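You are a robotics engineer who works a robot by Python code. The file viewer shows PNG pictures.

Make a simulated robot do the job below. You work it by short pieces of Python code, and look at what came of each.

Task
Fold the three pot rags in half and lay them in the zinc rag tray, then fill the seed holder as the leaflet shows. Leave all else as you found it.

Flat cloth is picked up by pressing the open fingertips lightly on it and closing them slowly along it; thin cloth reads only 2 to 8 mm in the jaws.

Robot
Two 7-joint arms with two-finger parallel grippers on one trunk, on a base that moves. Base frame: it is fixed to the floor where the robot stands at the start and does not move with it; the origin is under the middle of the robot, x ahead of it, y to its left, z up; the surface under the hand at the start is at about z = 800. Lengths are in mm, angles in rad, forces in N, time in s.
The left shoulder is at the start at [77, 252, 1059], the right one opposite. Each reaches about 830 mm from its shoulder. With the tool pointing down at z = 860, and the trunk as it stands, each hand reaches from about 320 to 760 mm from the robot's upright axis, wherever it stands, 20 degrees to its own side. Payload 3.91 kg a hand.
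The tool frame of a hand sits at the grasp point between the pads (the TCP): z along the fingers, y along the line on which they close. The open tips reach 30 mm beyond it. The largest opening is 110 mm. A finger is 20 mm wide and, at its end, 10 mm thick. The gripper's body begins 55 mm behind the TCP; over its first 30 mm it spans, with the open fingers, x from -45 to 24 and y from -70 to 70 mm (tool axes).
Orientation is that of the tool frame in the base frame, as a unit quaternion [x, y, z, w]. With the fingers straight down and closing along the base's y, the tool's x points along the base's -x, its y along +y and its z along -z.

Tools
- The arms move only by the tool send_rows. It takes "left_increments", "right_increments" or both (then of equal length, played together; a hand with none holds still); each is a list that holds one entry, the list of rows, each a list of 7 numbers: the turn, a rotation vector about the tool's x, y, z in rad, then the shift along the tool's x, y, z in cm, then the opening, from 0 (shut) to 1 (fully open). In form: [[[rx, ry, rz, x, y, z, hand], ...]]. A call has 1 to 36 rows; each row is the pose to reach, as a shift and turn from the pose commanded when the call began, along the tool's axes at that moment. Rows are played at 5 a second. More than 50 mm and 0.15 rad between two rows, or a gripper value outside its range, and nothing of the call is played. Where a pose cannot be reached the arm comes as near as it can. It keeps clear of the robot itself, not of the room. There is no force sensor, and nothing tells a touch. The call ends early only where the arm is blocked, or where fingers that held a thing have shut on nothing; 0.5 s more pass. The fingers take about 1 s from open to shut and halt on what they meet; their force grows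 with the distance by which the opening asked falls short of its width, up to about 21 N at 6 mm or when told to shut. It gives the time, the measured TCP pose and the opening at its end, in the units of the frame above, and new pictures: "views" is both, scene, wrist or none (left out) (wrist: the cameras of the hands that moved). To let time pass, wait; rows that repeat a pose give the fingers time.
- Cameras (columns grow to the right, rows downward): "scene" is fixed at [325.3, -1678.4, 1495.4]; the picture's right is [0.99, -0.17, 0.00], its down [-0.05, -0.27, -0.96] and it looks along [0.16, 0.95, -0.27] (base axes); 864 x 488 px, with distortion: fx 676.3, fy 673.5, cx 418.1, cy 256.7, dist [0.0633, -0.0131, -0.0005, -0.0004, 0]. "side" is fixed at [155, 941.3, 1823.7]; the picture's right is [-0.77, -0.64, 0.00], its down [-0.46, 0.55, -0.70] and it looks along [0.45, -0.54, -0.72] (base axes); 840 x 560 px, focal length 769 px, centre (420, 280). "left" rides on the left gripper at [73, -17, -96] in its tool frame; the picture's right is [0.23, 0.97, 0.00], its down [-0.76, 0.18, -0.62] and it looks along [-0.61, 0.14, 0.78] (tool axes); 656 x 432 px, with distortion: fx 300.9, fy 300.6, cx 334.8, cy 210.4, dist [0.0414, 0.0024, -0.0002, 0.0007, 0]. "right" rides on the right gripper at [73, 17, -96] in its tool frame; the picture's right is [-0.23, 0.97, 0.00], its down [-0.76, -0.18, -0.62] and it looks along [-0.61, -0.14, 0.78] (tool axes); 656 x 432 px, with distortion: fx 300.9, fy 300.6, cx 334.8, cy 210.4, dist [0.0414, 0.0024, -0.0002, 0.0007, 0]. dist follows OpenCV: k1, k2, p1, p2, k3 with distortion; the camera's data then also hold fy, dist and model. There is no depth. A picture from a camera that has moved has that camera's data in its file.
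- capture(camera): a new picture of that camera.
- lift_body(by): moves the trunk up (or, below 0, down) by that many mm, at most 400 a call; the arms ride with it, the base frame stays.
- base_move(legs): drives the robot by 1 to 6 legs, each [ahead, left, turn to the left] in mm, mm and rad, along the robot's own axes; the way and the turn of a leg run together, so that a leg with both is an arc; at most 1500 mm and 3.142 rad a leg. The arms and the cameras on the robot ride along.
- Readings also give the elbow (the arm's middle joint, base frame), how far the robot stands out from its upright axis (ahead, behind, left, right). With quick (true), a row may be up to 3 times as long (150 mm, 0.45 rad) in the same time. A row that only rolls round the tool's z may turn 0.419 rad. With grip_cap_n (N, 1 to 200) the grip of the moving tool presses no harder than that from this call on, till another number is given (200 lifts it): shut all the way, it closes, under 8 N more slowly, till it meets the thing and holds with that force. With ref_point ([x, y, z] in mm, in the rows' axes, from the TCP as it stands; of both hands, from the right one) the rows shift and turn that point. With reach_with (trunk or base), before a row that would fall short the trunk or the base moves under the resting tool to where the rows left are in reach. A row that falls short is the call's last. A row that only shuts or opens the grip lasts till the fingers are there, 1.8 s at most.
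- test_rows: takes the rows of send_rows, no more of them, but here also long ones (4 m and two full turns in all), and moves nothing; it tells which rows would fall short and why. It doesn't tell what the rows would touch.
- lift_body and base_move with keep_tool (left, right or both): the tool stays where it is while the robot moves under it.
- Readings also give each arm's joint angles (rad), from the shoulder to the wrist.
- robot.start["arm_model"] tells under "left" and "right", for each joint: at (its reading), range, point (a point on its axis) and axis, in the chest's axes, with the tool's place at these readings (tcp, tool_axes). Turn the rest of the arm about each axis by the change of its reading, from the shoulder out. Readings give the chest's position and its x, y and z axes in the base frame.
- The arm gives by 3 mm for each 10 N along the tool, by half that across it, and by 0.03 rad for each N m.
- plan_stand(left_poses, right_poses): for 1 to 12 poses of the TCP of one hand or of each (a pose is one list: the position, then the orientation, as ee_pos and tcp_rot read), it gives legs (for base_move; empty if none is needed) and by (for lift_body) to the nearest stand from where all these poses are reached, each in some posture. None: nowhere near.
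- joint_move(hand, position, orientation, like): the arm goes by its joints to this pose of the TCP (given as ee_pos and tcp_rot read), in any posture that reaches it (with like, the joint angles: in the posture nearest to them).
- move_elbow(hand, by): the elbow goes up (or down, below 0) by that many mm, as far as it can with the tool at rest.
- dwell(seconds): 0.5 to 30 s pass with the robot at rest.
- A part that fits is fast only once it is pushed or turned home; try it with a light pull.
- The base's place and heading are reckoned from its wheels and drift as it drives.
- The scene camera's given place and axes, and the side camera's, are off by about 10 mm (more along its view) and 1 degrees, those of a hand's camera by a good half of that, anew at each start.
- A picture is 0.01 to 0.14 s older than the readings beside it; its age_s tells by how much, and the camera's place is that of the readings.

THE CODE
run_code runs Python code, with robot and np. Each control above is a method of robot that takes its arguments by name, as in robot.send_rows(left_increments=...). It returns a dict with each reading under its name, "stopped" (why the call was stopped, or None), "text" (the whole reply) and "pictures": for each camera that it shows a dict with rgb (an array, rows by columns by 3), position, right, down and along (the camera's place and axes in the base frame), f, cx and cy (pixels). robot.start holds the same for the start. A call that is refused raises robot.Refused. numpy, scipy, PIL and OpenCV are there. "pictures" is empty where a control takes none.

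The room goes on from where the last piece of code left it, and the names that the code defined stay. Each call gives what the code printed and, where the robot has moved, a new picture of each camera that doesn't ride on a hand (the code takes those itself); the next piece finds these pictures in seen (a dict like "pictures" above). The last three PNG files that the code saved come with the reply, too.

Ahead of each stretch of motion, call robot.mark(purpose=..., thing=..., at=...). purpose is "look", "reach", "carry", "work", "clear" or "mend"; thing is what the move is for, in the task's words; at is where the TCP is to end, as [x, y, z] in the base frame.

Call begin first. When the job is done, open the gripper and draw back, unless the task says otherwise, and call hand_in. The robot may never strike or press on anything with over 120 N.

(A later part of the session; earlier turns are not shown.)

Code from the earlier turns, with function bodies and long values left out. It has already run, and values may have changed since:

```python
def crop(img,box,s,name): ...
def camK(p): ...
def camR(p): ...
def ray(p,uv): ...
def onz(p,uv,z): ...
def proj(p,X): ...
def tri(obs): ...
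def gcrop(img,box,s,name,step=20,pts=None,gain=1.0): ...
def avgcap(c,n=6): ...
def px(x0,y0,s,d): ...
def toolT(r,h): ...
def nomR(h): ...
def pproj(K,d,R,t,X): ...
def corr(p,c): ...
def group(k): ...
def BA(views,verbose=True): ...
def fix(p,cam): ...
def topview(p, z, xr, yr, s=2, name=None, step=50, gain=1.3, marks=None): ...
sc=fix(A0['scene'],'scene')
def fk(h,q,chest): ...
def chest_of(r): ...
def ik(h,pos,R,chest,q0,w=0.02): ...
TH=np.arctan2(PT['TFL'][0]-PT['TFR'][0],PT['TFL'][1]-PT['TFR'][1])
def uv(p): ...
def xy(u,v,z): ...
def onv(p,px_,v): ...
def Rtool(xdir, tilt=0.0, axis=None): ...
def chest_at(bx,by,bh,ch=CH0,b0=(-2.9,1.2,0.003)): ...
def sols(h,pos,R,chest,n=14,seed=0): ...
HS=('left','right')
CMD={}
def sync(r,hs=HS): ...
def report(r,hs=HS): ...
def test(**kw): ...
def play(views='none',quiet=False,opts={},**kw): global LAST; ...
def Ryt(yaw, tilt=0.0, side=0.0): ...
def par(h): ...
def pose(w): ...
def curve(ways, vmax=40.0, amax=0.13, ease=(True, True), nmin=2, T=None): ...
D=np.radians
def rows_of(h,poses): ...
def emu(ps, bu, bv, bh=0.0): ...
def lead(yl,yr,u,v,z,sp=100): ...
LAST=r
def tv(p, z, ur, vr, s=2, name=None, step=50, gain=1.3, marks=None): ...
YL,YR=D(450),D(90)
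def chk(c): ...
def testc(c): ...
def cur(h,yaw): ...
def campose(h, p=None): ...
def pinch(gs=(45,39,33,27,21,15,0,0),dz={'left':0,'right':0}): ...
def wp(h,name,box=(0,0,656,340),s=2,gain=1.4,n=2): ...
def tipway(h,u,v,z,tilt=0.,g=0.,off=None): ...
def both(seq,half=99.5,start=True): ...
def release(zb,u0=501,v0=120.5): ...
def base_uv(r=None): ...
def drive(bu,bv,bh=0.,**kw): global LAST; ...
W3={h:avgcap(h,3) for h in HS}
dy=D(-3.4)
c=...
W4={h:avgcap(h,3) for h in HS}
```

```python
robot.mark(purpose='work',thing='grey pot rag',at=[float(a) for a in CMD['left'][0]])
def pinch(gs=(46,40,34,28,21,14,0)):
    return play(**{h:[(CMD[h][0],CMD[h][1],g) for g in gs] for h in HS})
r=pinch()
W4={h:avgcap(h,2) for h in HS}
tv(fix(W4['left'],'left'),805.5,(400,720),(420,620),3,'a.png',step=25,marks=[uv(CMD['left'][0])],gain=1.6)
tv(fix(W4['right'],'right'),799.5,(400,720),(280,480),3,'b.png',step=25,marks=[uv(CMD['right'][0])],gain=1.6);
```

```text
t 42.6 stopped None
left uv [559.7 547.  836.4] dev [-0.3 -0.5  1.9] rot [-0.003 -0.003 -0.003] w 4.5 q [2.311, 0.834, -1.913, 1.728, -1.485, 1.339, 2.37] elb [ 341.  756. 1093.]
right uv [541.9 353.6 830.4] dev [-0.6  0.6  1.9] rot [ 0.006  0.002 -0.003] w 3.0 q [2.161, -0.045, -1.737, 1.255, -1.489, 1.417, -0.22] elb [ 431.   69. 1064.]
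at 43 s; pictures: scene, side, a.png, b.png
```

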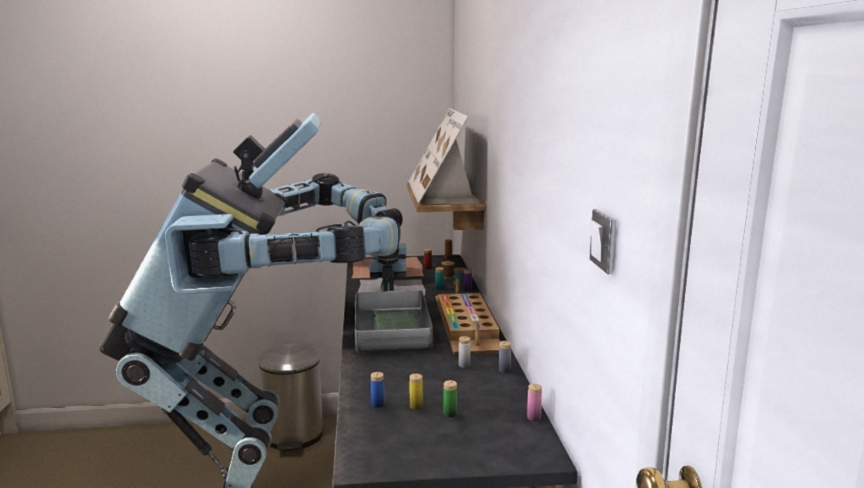

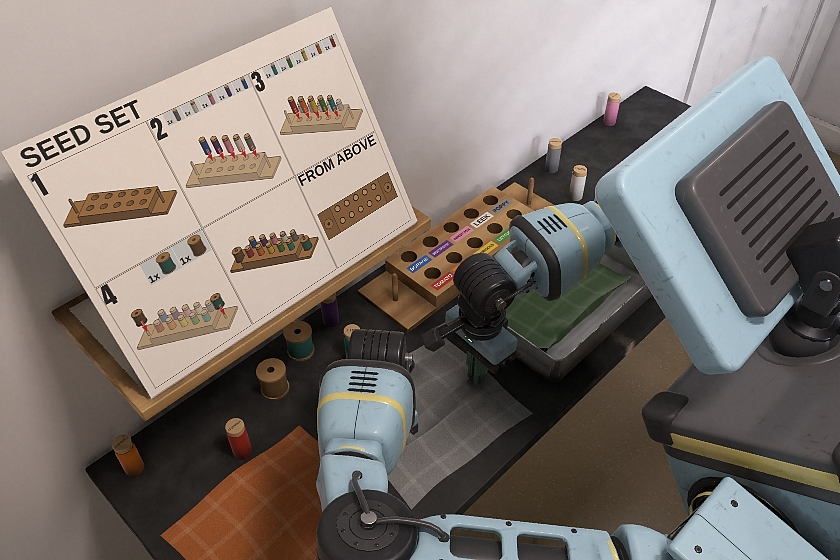

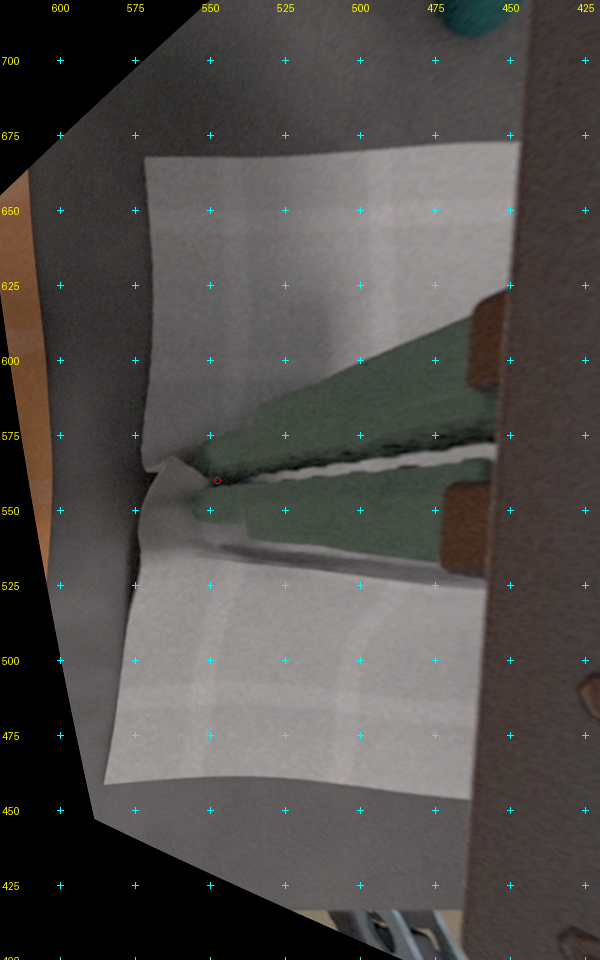

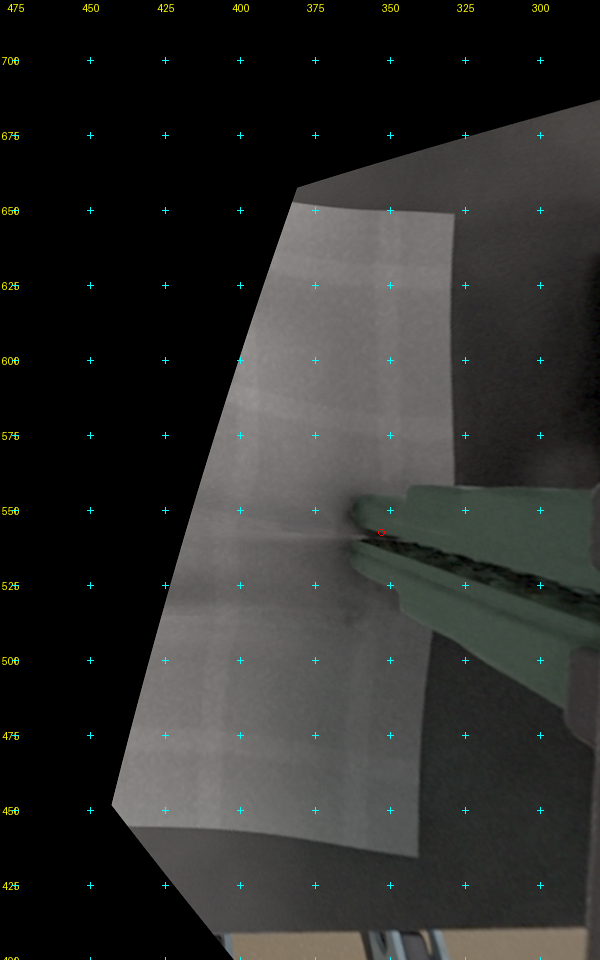

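```python
OFF={'left':np.array([4.,-2.,5.3]),'right':np.array([-.5,4.5,-.8])}
w=both([(535,440,985,0,0),(545,330,997,0,0),(585,150,995,0,0),(600,120.5,975,0,0),(606,120.5,948,0,0)],start=False)
w['left']=[cur('left',YL),[556,547.5,900,YL+dy*.8,0,0,0]]+w['left']; w['right']=[cur('right',YR),[540,353,894,YR+dy*.8,0,0,0]]+w['right']
c=curve(w,T=[3.5,4.5,3.5,4.5,1.7,1.5]); chk(c); testc(c)
for p,R,g in c['right']: print(uv(p).round(0),end=' ')
```

```text
left 22 max step 45.1 0.014
right 22 max step 45.1 0.014
every row is in reach
[542. 353. 835.] [542. 353. 848.] [541. 353. 866.] [540. 353. 886.] [539. 353. 909.] [538. 352. 940.] [536. 350. 972.] [535. 348. 999.] [ 535.  345. 1014.] [ 535.  331. 1019.] [ 538.  298. 1023.] [ 542.  260. 1026.] [ 546.  223. 1026.] [ 553.  182. 1026.] [ 562.  138. 1026.] [ 572.   97. 1025.] [ 582.   63. 1025.] [ 591.   40. 1020.] [ 599.   26. 1006.] [603.  26. 992.] [605.  26. 982.] [606.  26. 977.]
at 43 s; pictures: scene, side
```

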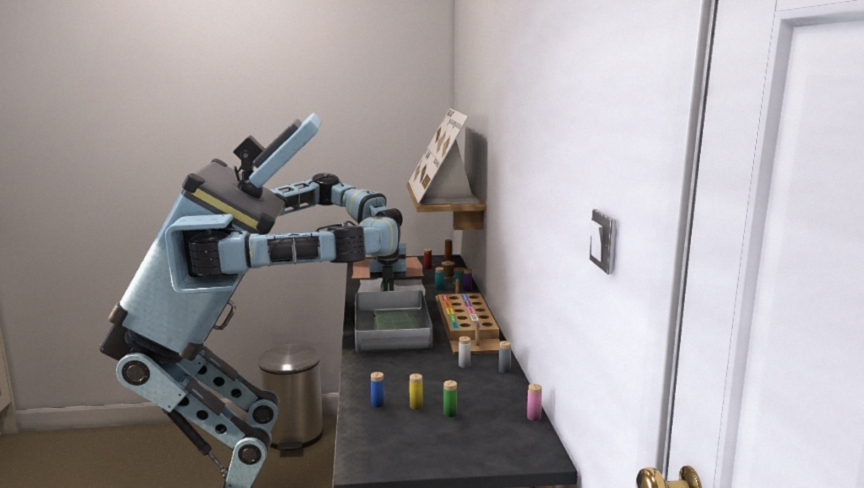

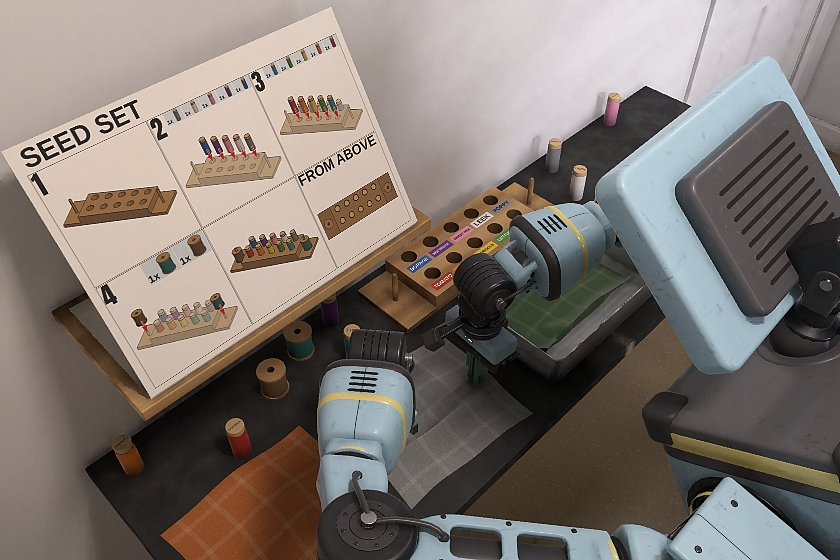

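```python
robot.mark(purpose='work',thing='grey pot rag',at=[float(a) for a in c['left'][-1][0]])
r=play(**c)
wp('left','a.png');wp('right','b.png');
gcrop(avgcap('scene',3),(340,230,460,360),7,'c.png',gain=1.3)
```

```text
t 47.5 stopped None
left uv [609.2 218.5 983.6] dev [-0.8  0.5  0.3] rot [ 0.003 -0.    -0.002] w 2.4 q [2.436, -0.136, -1.744, 0.846, -1.21, 1.614, 2.534] elb [ 412.  454. 1150.]
right uv [605.6  26.5 977.7] dev [0.1 1.  0.5] rot [-0.001  0.001 -0.   ] w 3.0 q [2.349, 0.689, -1.574, 1.454, -1.421, 1.723, -0.796] elb [ 368. -165. 1117.]
at 48 s; pictures: scene, side, a.png, b.png, c.png
```

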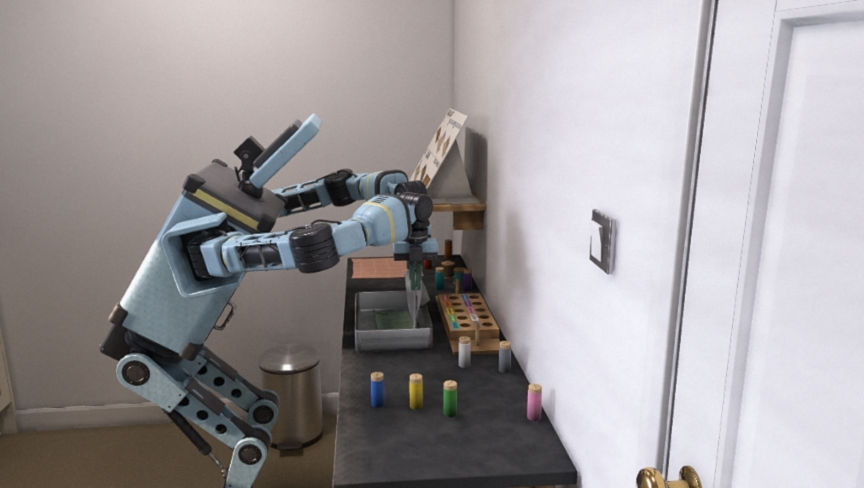

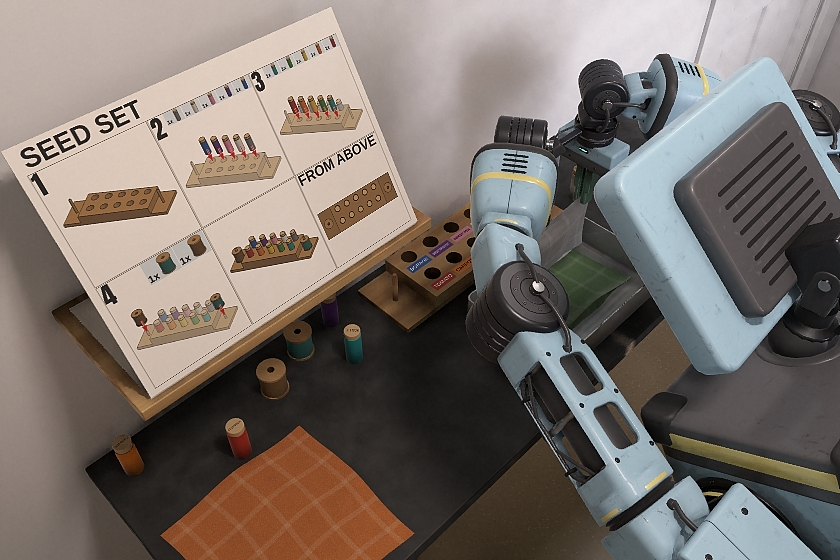

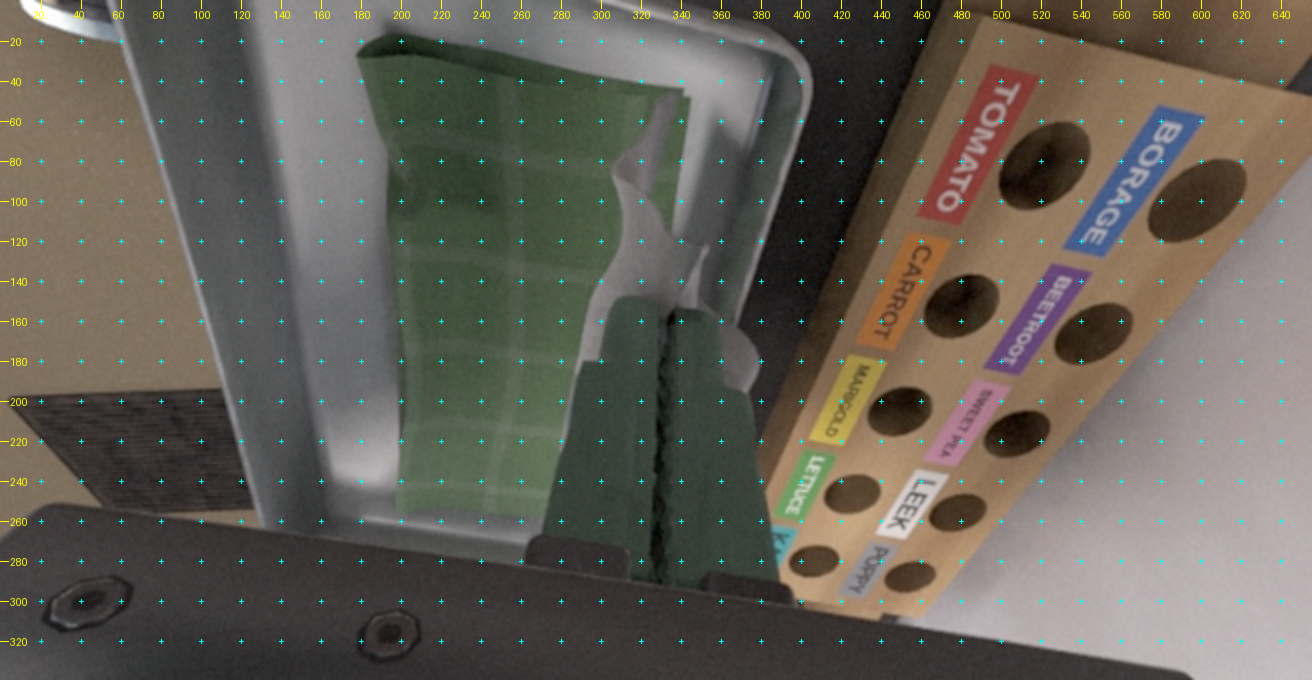

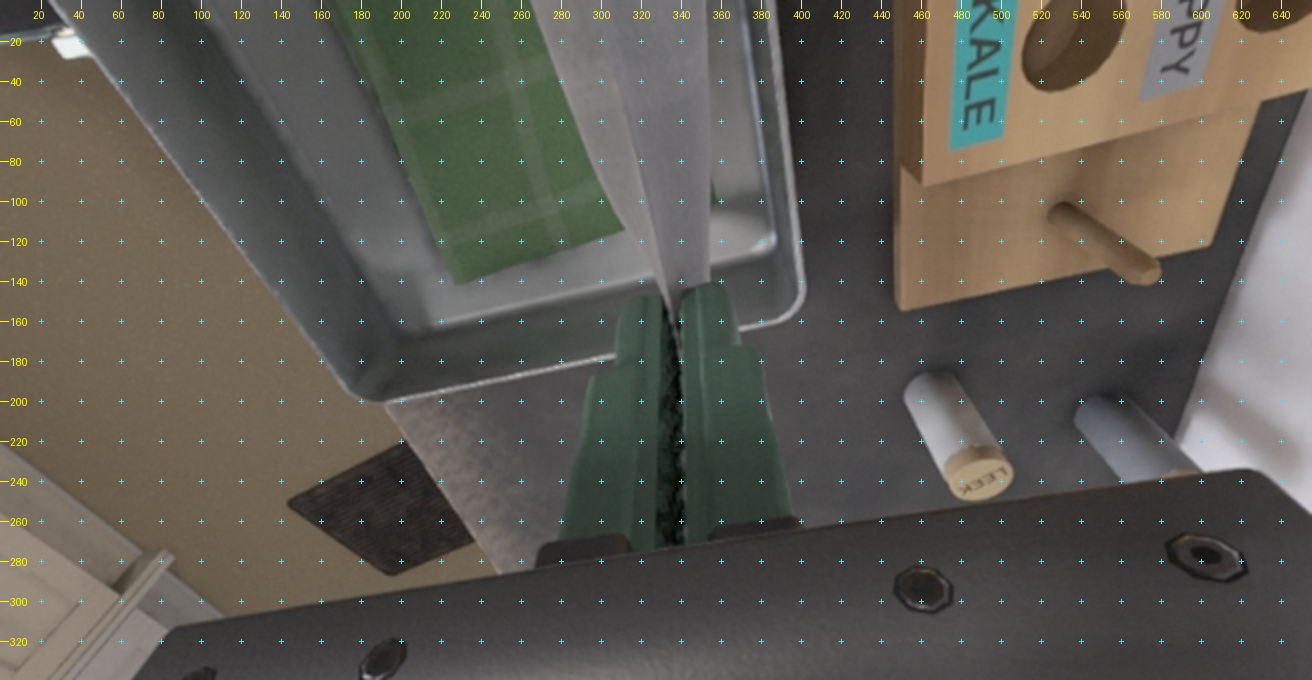

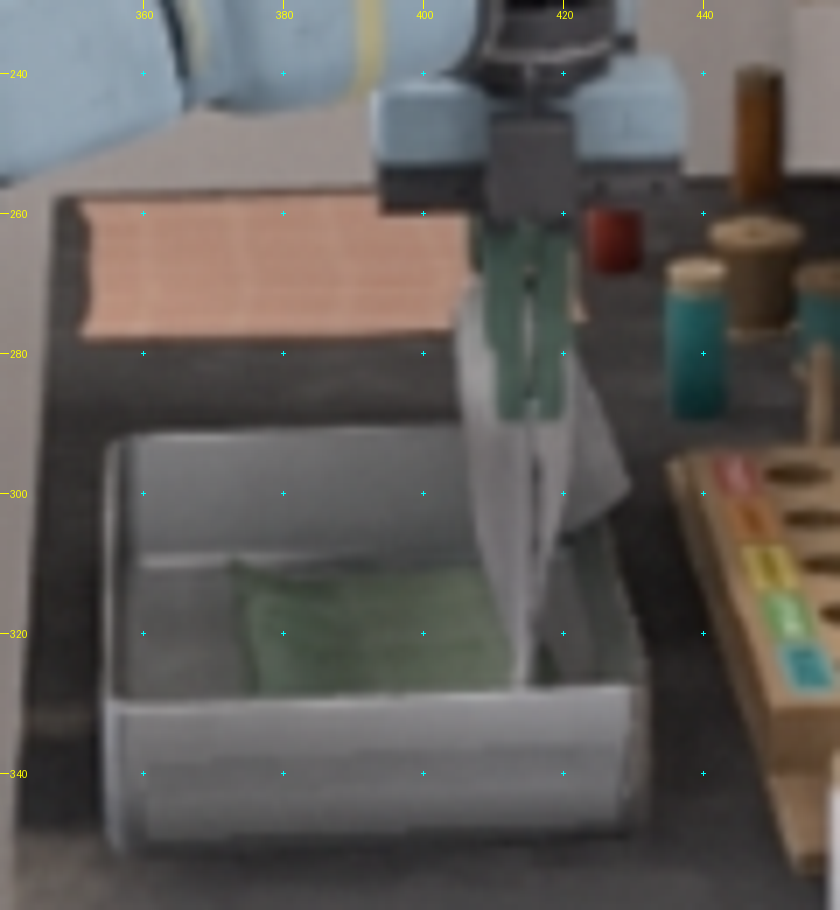

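```python
W5={h:avgcap(h,5) for h in HS}; SD=avgcap('side'); SC=avgcap('scene')
gcrop(W5['left'],(270,20,420,230),6,'a.png',step=10,gain=1.8)
gcrop(SD,(480,140,640,320),6,'b.png',step=10,gain=1.8)
gcrop(SC,(395,260,445,335),14,'c.png',step=5,gain=1.5)
Wl=fix(W5['left'],'left'); Wl['position']=Wl['position']-xy(*OFF['left'])
for q in((353,121),(378,180),(335,46),(306,86),(372,196)):
    X,e=tri([(sc,(429.5,299.3)),(Wl,q)]); print(q,uv(X).round(0),e)
```

```text
(353, 121) [641. 207. 851.] [array([-5.8,  1. ]), array([21.5,  7.2])]
(378, 180) [654. 172. 866.] [array([-0.1,  0. ]), array([0.5, 0.2])]
(335, 46) [631. 248. 838.] [array([-10.5,   0.6]), array([42.4, 15.9])]
(306, 86) [622. 221. 850.] [array([-12.7,   0. ]), array([49.6, 17.5])]
(372, 196) [653. 159. 870.] [array([-0.2,  0. ]), array([0.5, 0.2])]
at 48 s; pictures: a.png, b.png, c.png
```

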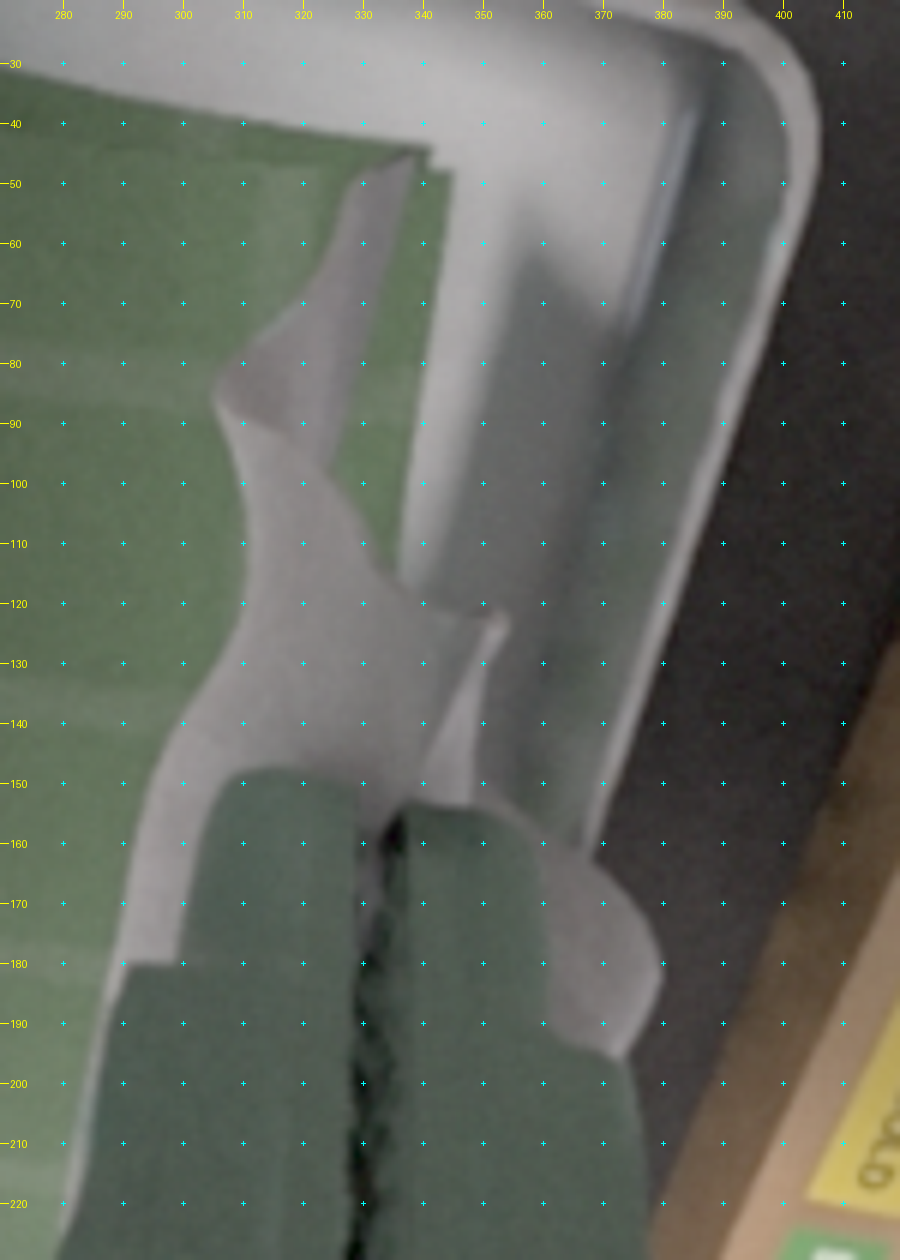

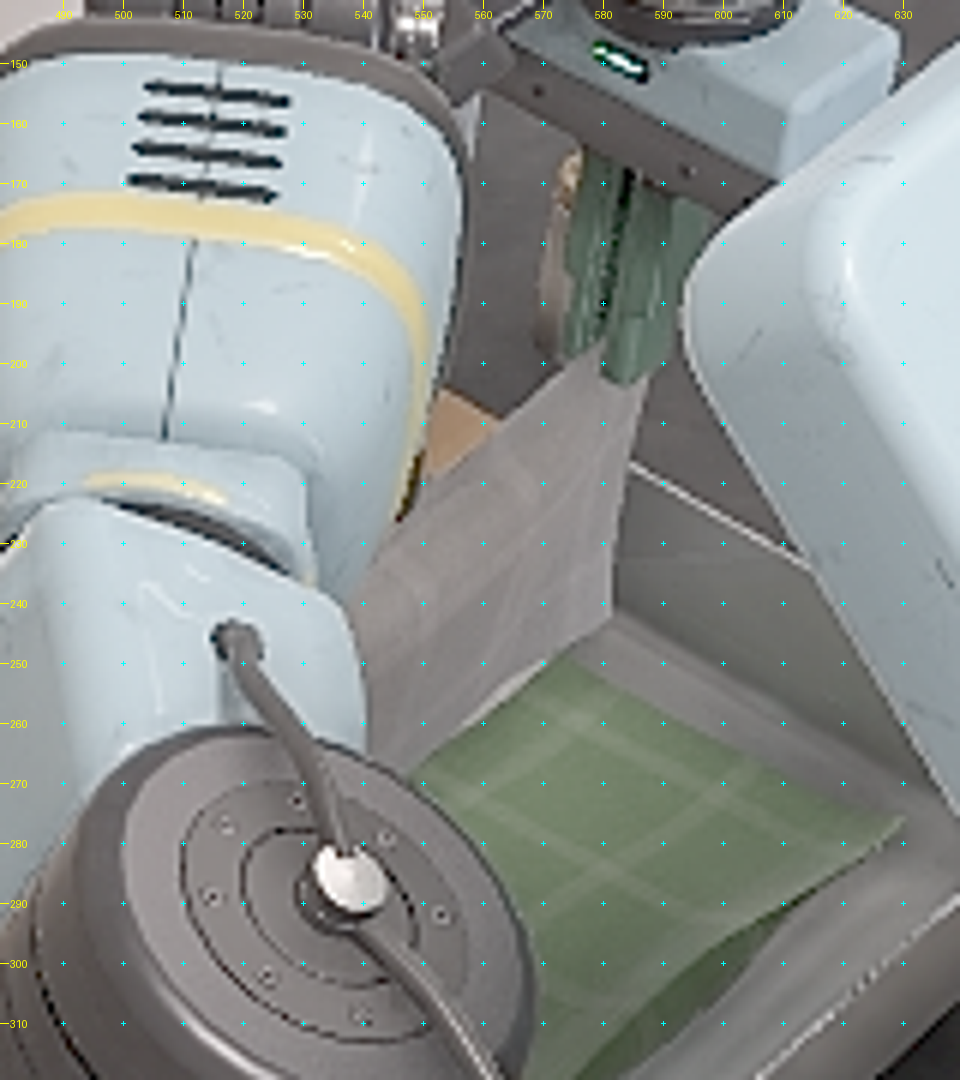

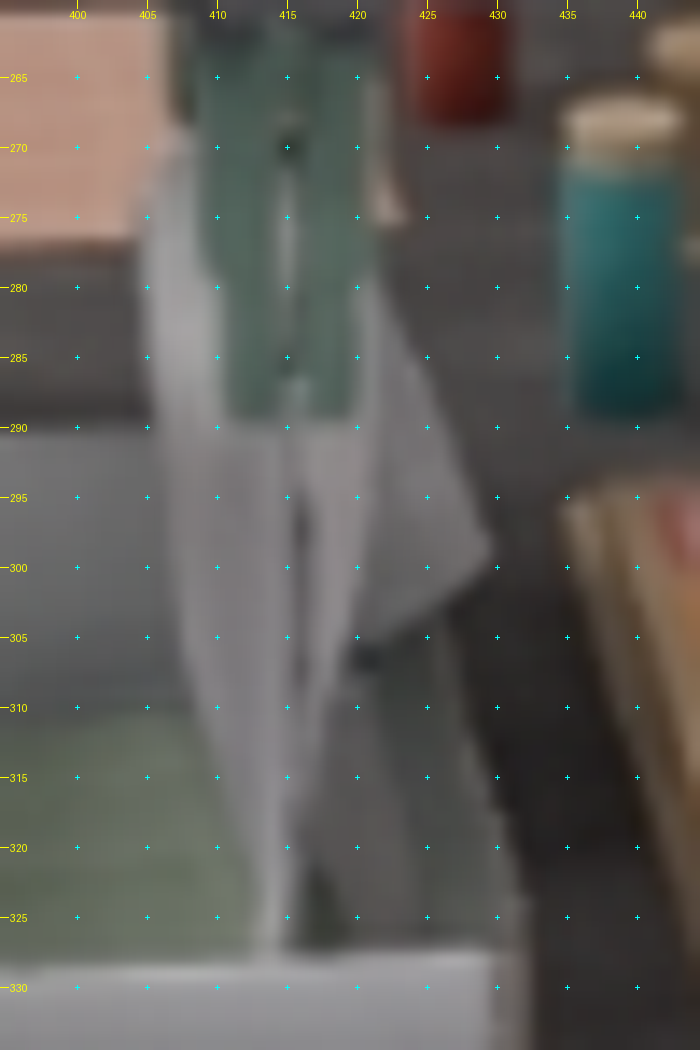

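```python
c=curve(both([(597,120.5,976,0,0)],half=100),vmax=12); chk(c)
robot.mark(purpose='mend',thing='grey pot rag',at=[float(a) for a in c['left'][-1][0]])
r=play(**c)
gcrop(avgcap('left',3),(240,20,420,260),5,'a.png',step=10,gain=1.8)
gcrop(avgcap('scene'),(385,240,445,335),11,'c.png',step=5,gain=1.5)
```

```text
left 5 max step 8.6 0.0
right 5 max step 8.6 0.0
t 49.6 stopped None
left uv [ 600.5  218.6 1011.5] dev [-0.5  0.1  0.2] rot [ 0.001  0.001 -0.005] w 2.4 q [2.48, -0.129, -1.721, 0.86, -1.187, 1.653, 2.548] elb [ 407.  457. 1166.]
right uv [ 596.7   25.4 1005.6] dev [0.2 0.4 0.4] rot [-0.001  0.001 -0.   ] w 3.0 q [2.402, 0.696, -1.571, 1.466, -1.384, 1.763, -0.785] elb [ 363. -166. 1132.]
at 51 s; pictures: scene, side, a.png, c.png
```

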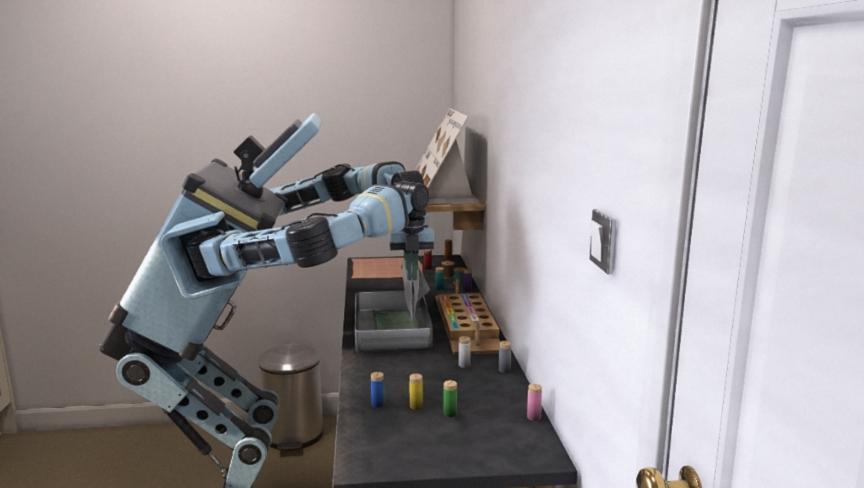

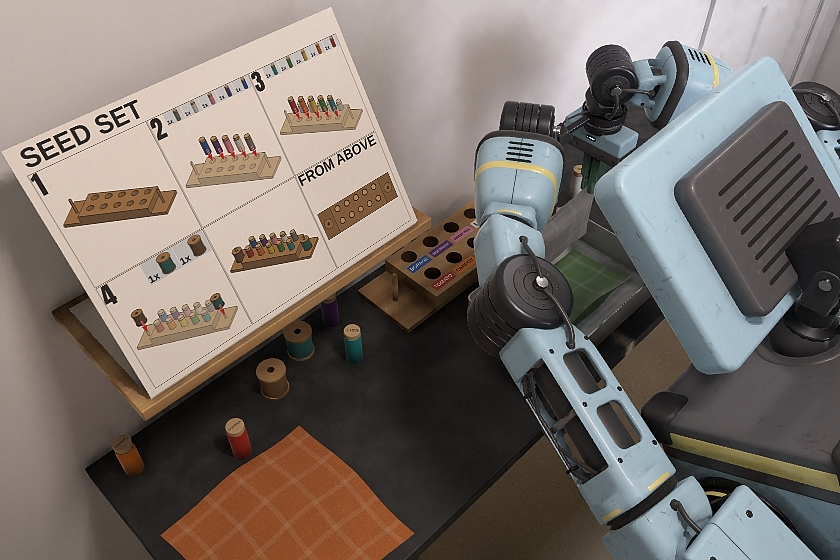

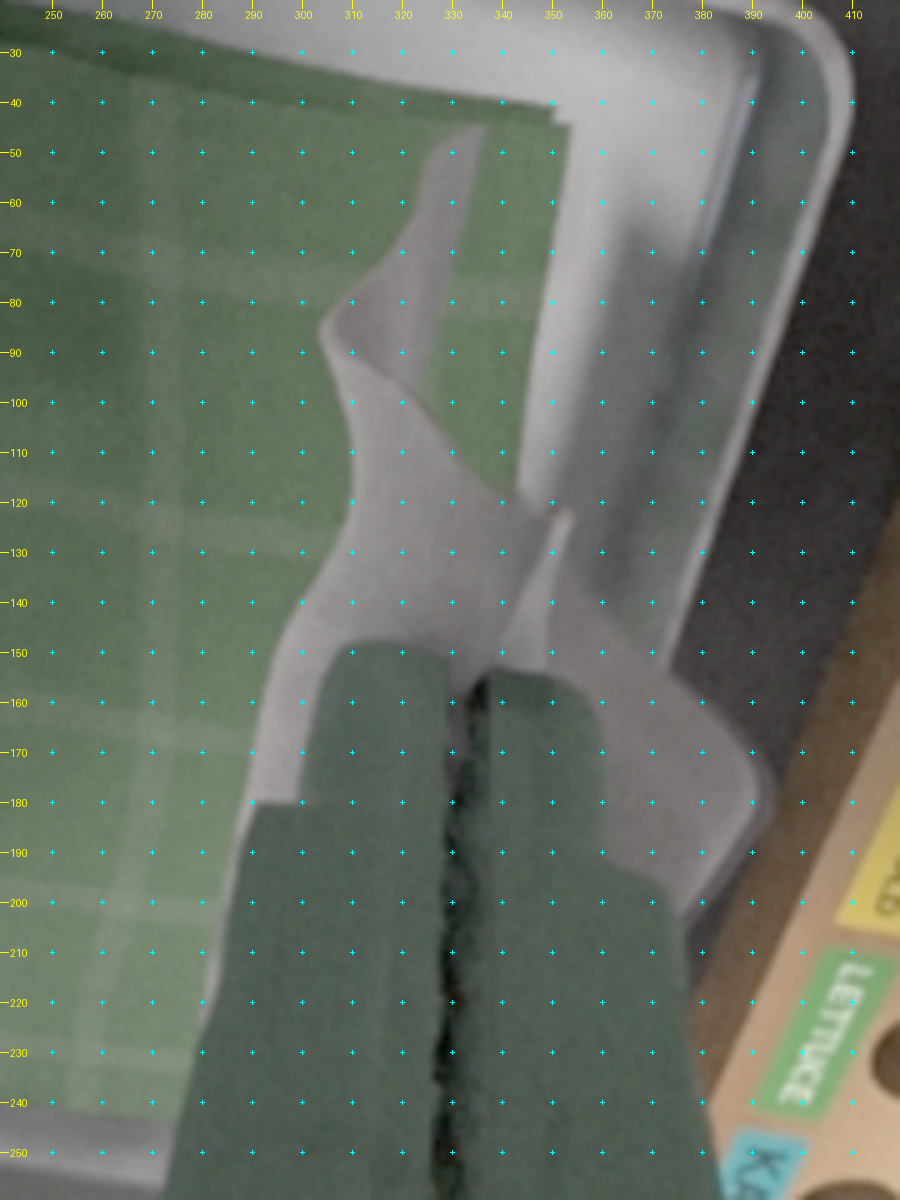

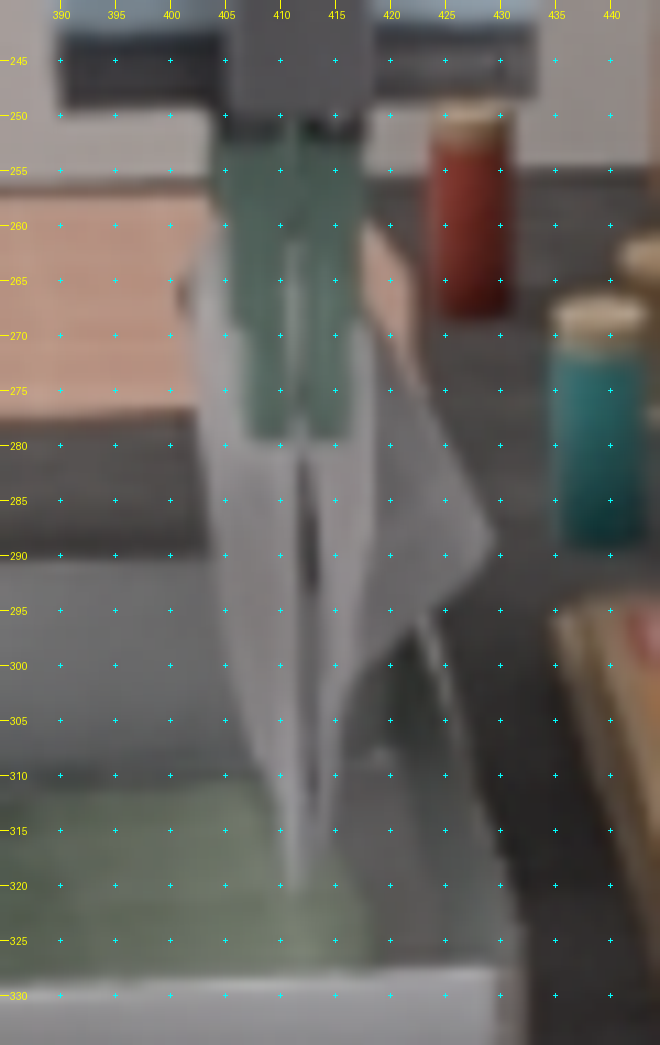

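```python
zb=807
lay=[(601,120.5,zb+135,0,0),(594,120.5,zb+104,0,0),(573,120.5,zb+88,.03,0),(542,120.5,zb+60,.1,0),(515,120.5,zb+35,.17,0),(498,120.5,zb+17,.2,0)]
c=curve(both(lay,half=101),T=[2,2.2,1.7,2.4,2.3,2.0]); chk(c); testc(c)
robot.mark(purpose='carry',thing='grey pot rag',at=[float(a) for a in c['left'][-1][0]])
r=play(**c)
wp('left','a.png');wp('right','b.png');
gcrop(avgcap('scene',3),(340,270,450,360),8,'c.png',gain=1.3)
```

```text
left 16 max step 16.8 0.03
right 16 max step 16.8 0.03
every row is in reach
t 55.3 stopped None
left uv [495.5 219.7 859.1] dev [-0.5  0.2  0.4] rot [ 0.001  0.001 -0.001] w 2.1 q [1.763, 0.024, -1.211, 1.674, -2.145, 1.916, 3.011] elb [414. 508. 946.]
right uv [490.8  25.1 852.7] dev [-0.7  1.1  0.1] rot [-0.002 -0.004 -0.001] w 3.0 q [2.201, 1.012, -1.71, 2.166, -1.78, 1.401, -0.394] elb [ 301. -242. 1067.]
at 55 s; pictures: scene, side, a.png, b.png, c.png
```

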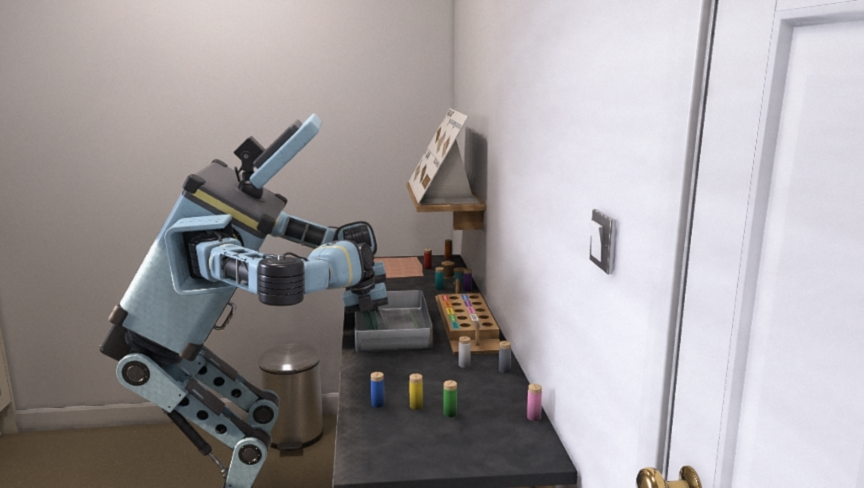

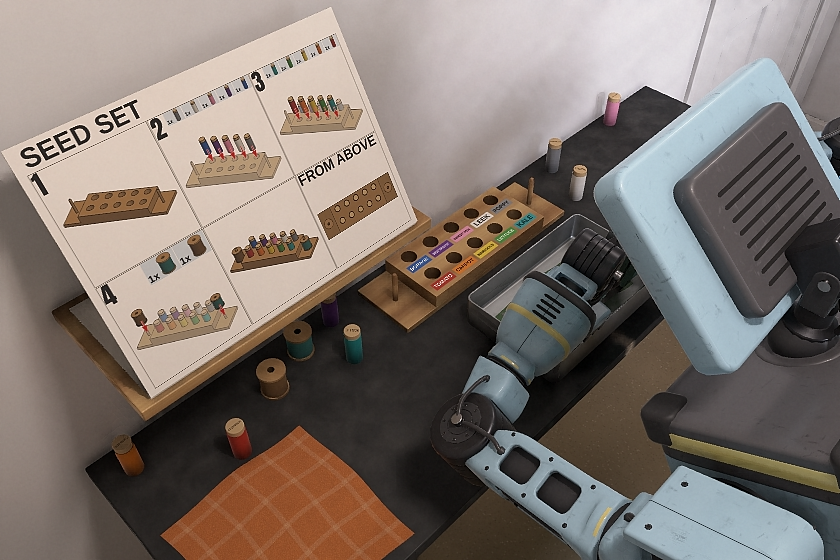

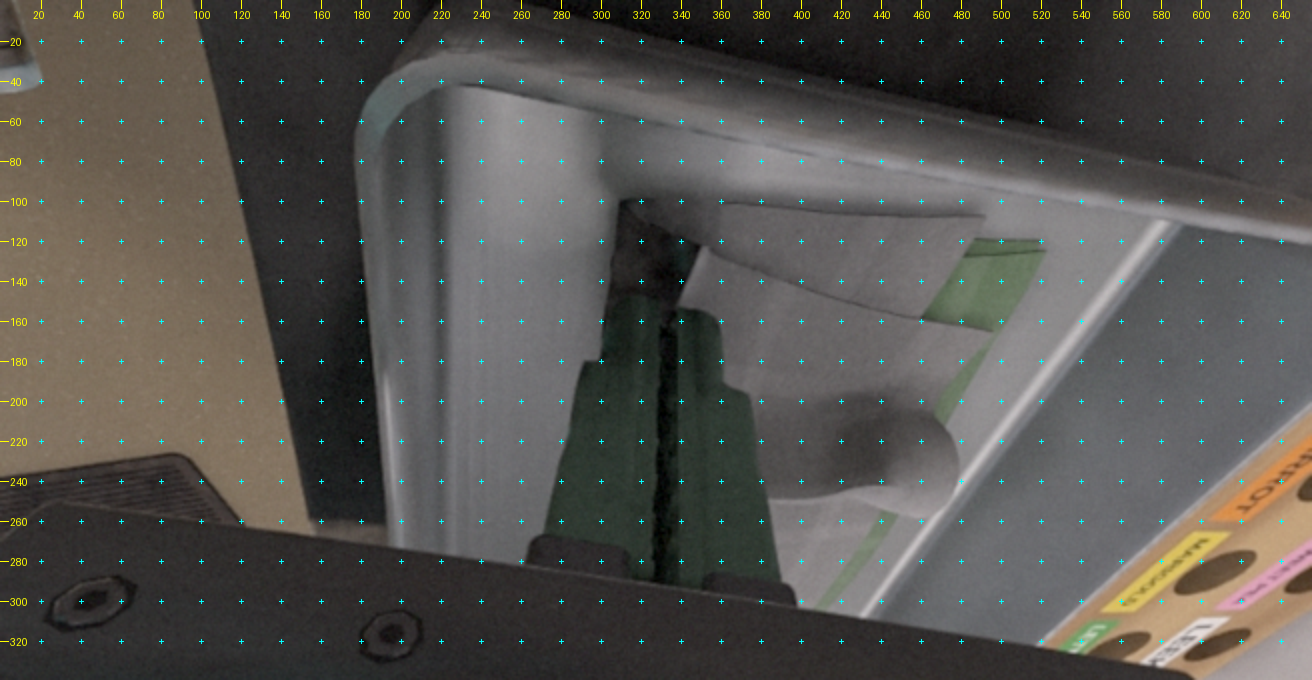

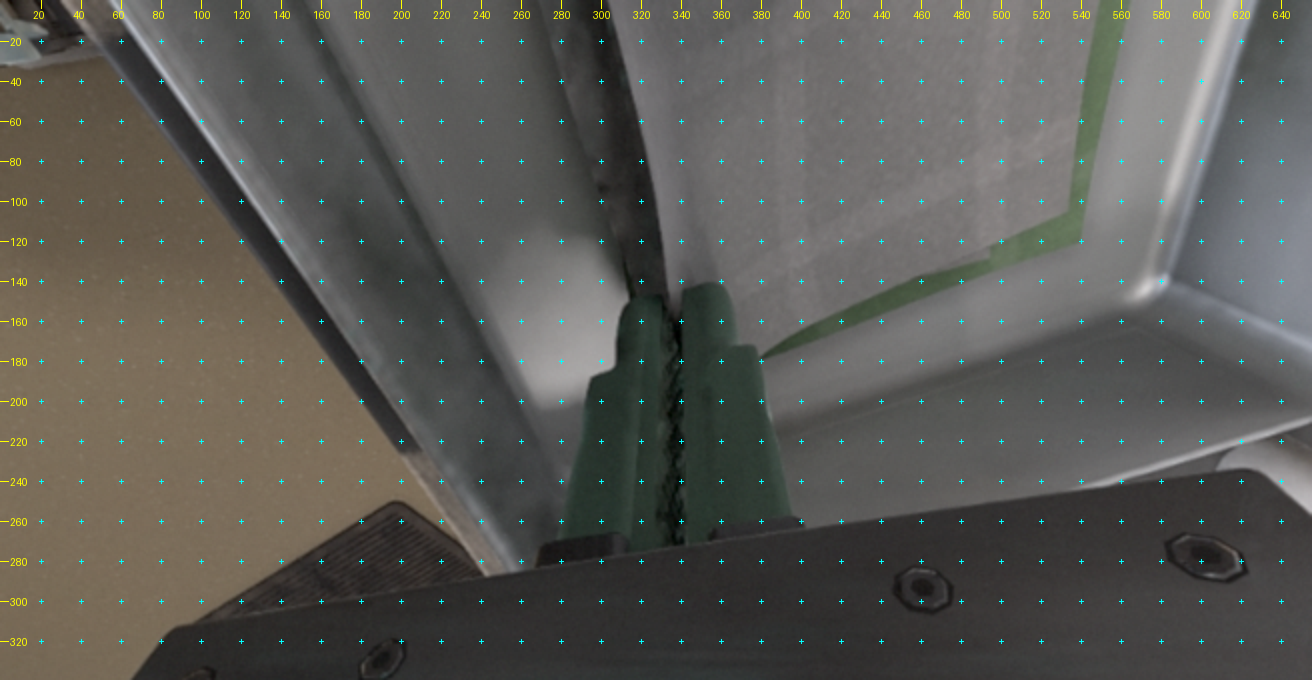

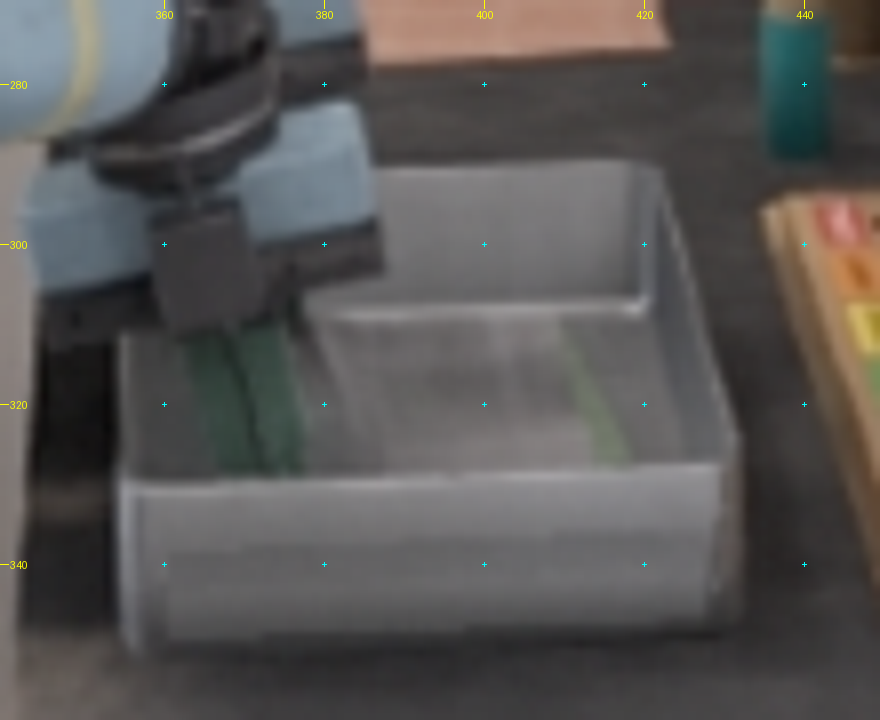

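```python
def release(zb,u0=501,v0=120.5,half=99.5,uend=536):
    seq=[(u0-1,v0,zb+9.5,.2,20),(u0-1.5,v0,zb+10,.2,22),(u0-2,v0,zb+11,.19,22),(u0-5,v0,zb+15,.18,22),(u0-7,v0,zb+24,.16,22),(u0-7,v0,zb+42,.13,22),(u0+1,v0,max(zb+60,876),.09,30),(u0+18,v0,895,.04,42),(uend-6,v0,905,.0,52),(uend,v0,907,.0,52)]
    w=both(seq,half=half,start=False); return {h:[pose(x) for x in w[h]] for h in w}
c=release(815,498,half=101); chk(c); rr=testc(c)
if 'every row' in rr['text']:
    robot.mark(purpose='clear',thing='grey pot rag',at=[float(a) for a in c['left'][-1][0]])
    r=play(**c)
    wp('left','a.png');wp('right','b.png');
    gcrop(avgcap('scene',3),(340,270,450,360),8,'c.png',gain=1.3)
```

```text
left 10 max step 26.6 0.05
right 10 max step 26.6 0.05
every row is in reach
t 57.8 stopped None
left uv [539.7 219.5 942.1] dev [-0.3  0.  -0.2] rot [ 0.     0.003 -0.   ] w 52.5 q [2.07, -0.014, -1.244, 1.318, -1.723, 1.869, 2.866] elb [ 431.  496. 1046.]
right uv [535.5  25.2 936.4] dev [0.  1.2 0.2] rot [-0.003  0.    -0.002] w 51.9 q [2.32, 0.859, -1.609, 1.815, -1.431, 1.641, -0.613] elb [ 335. -208. 1102.]
at 58 s; pictures: scene, side, a.png, b.png, c.png
```

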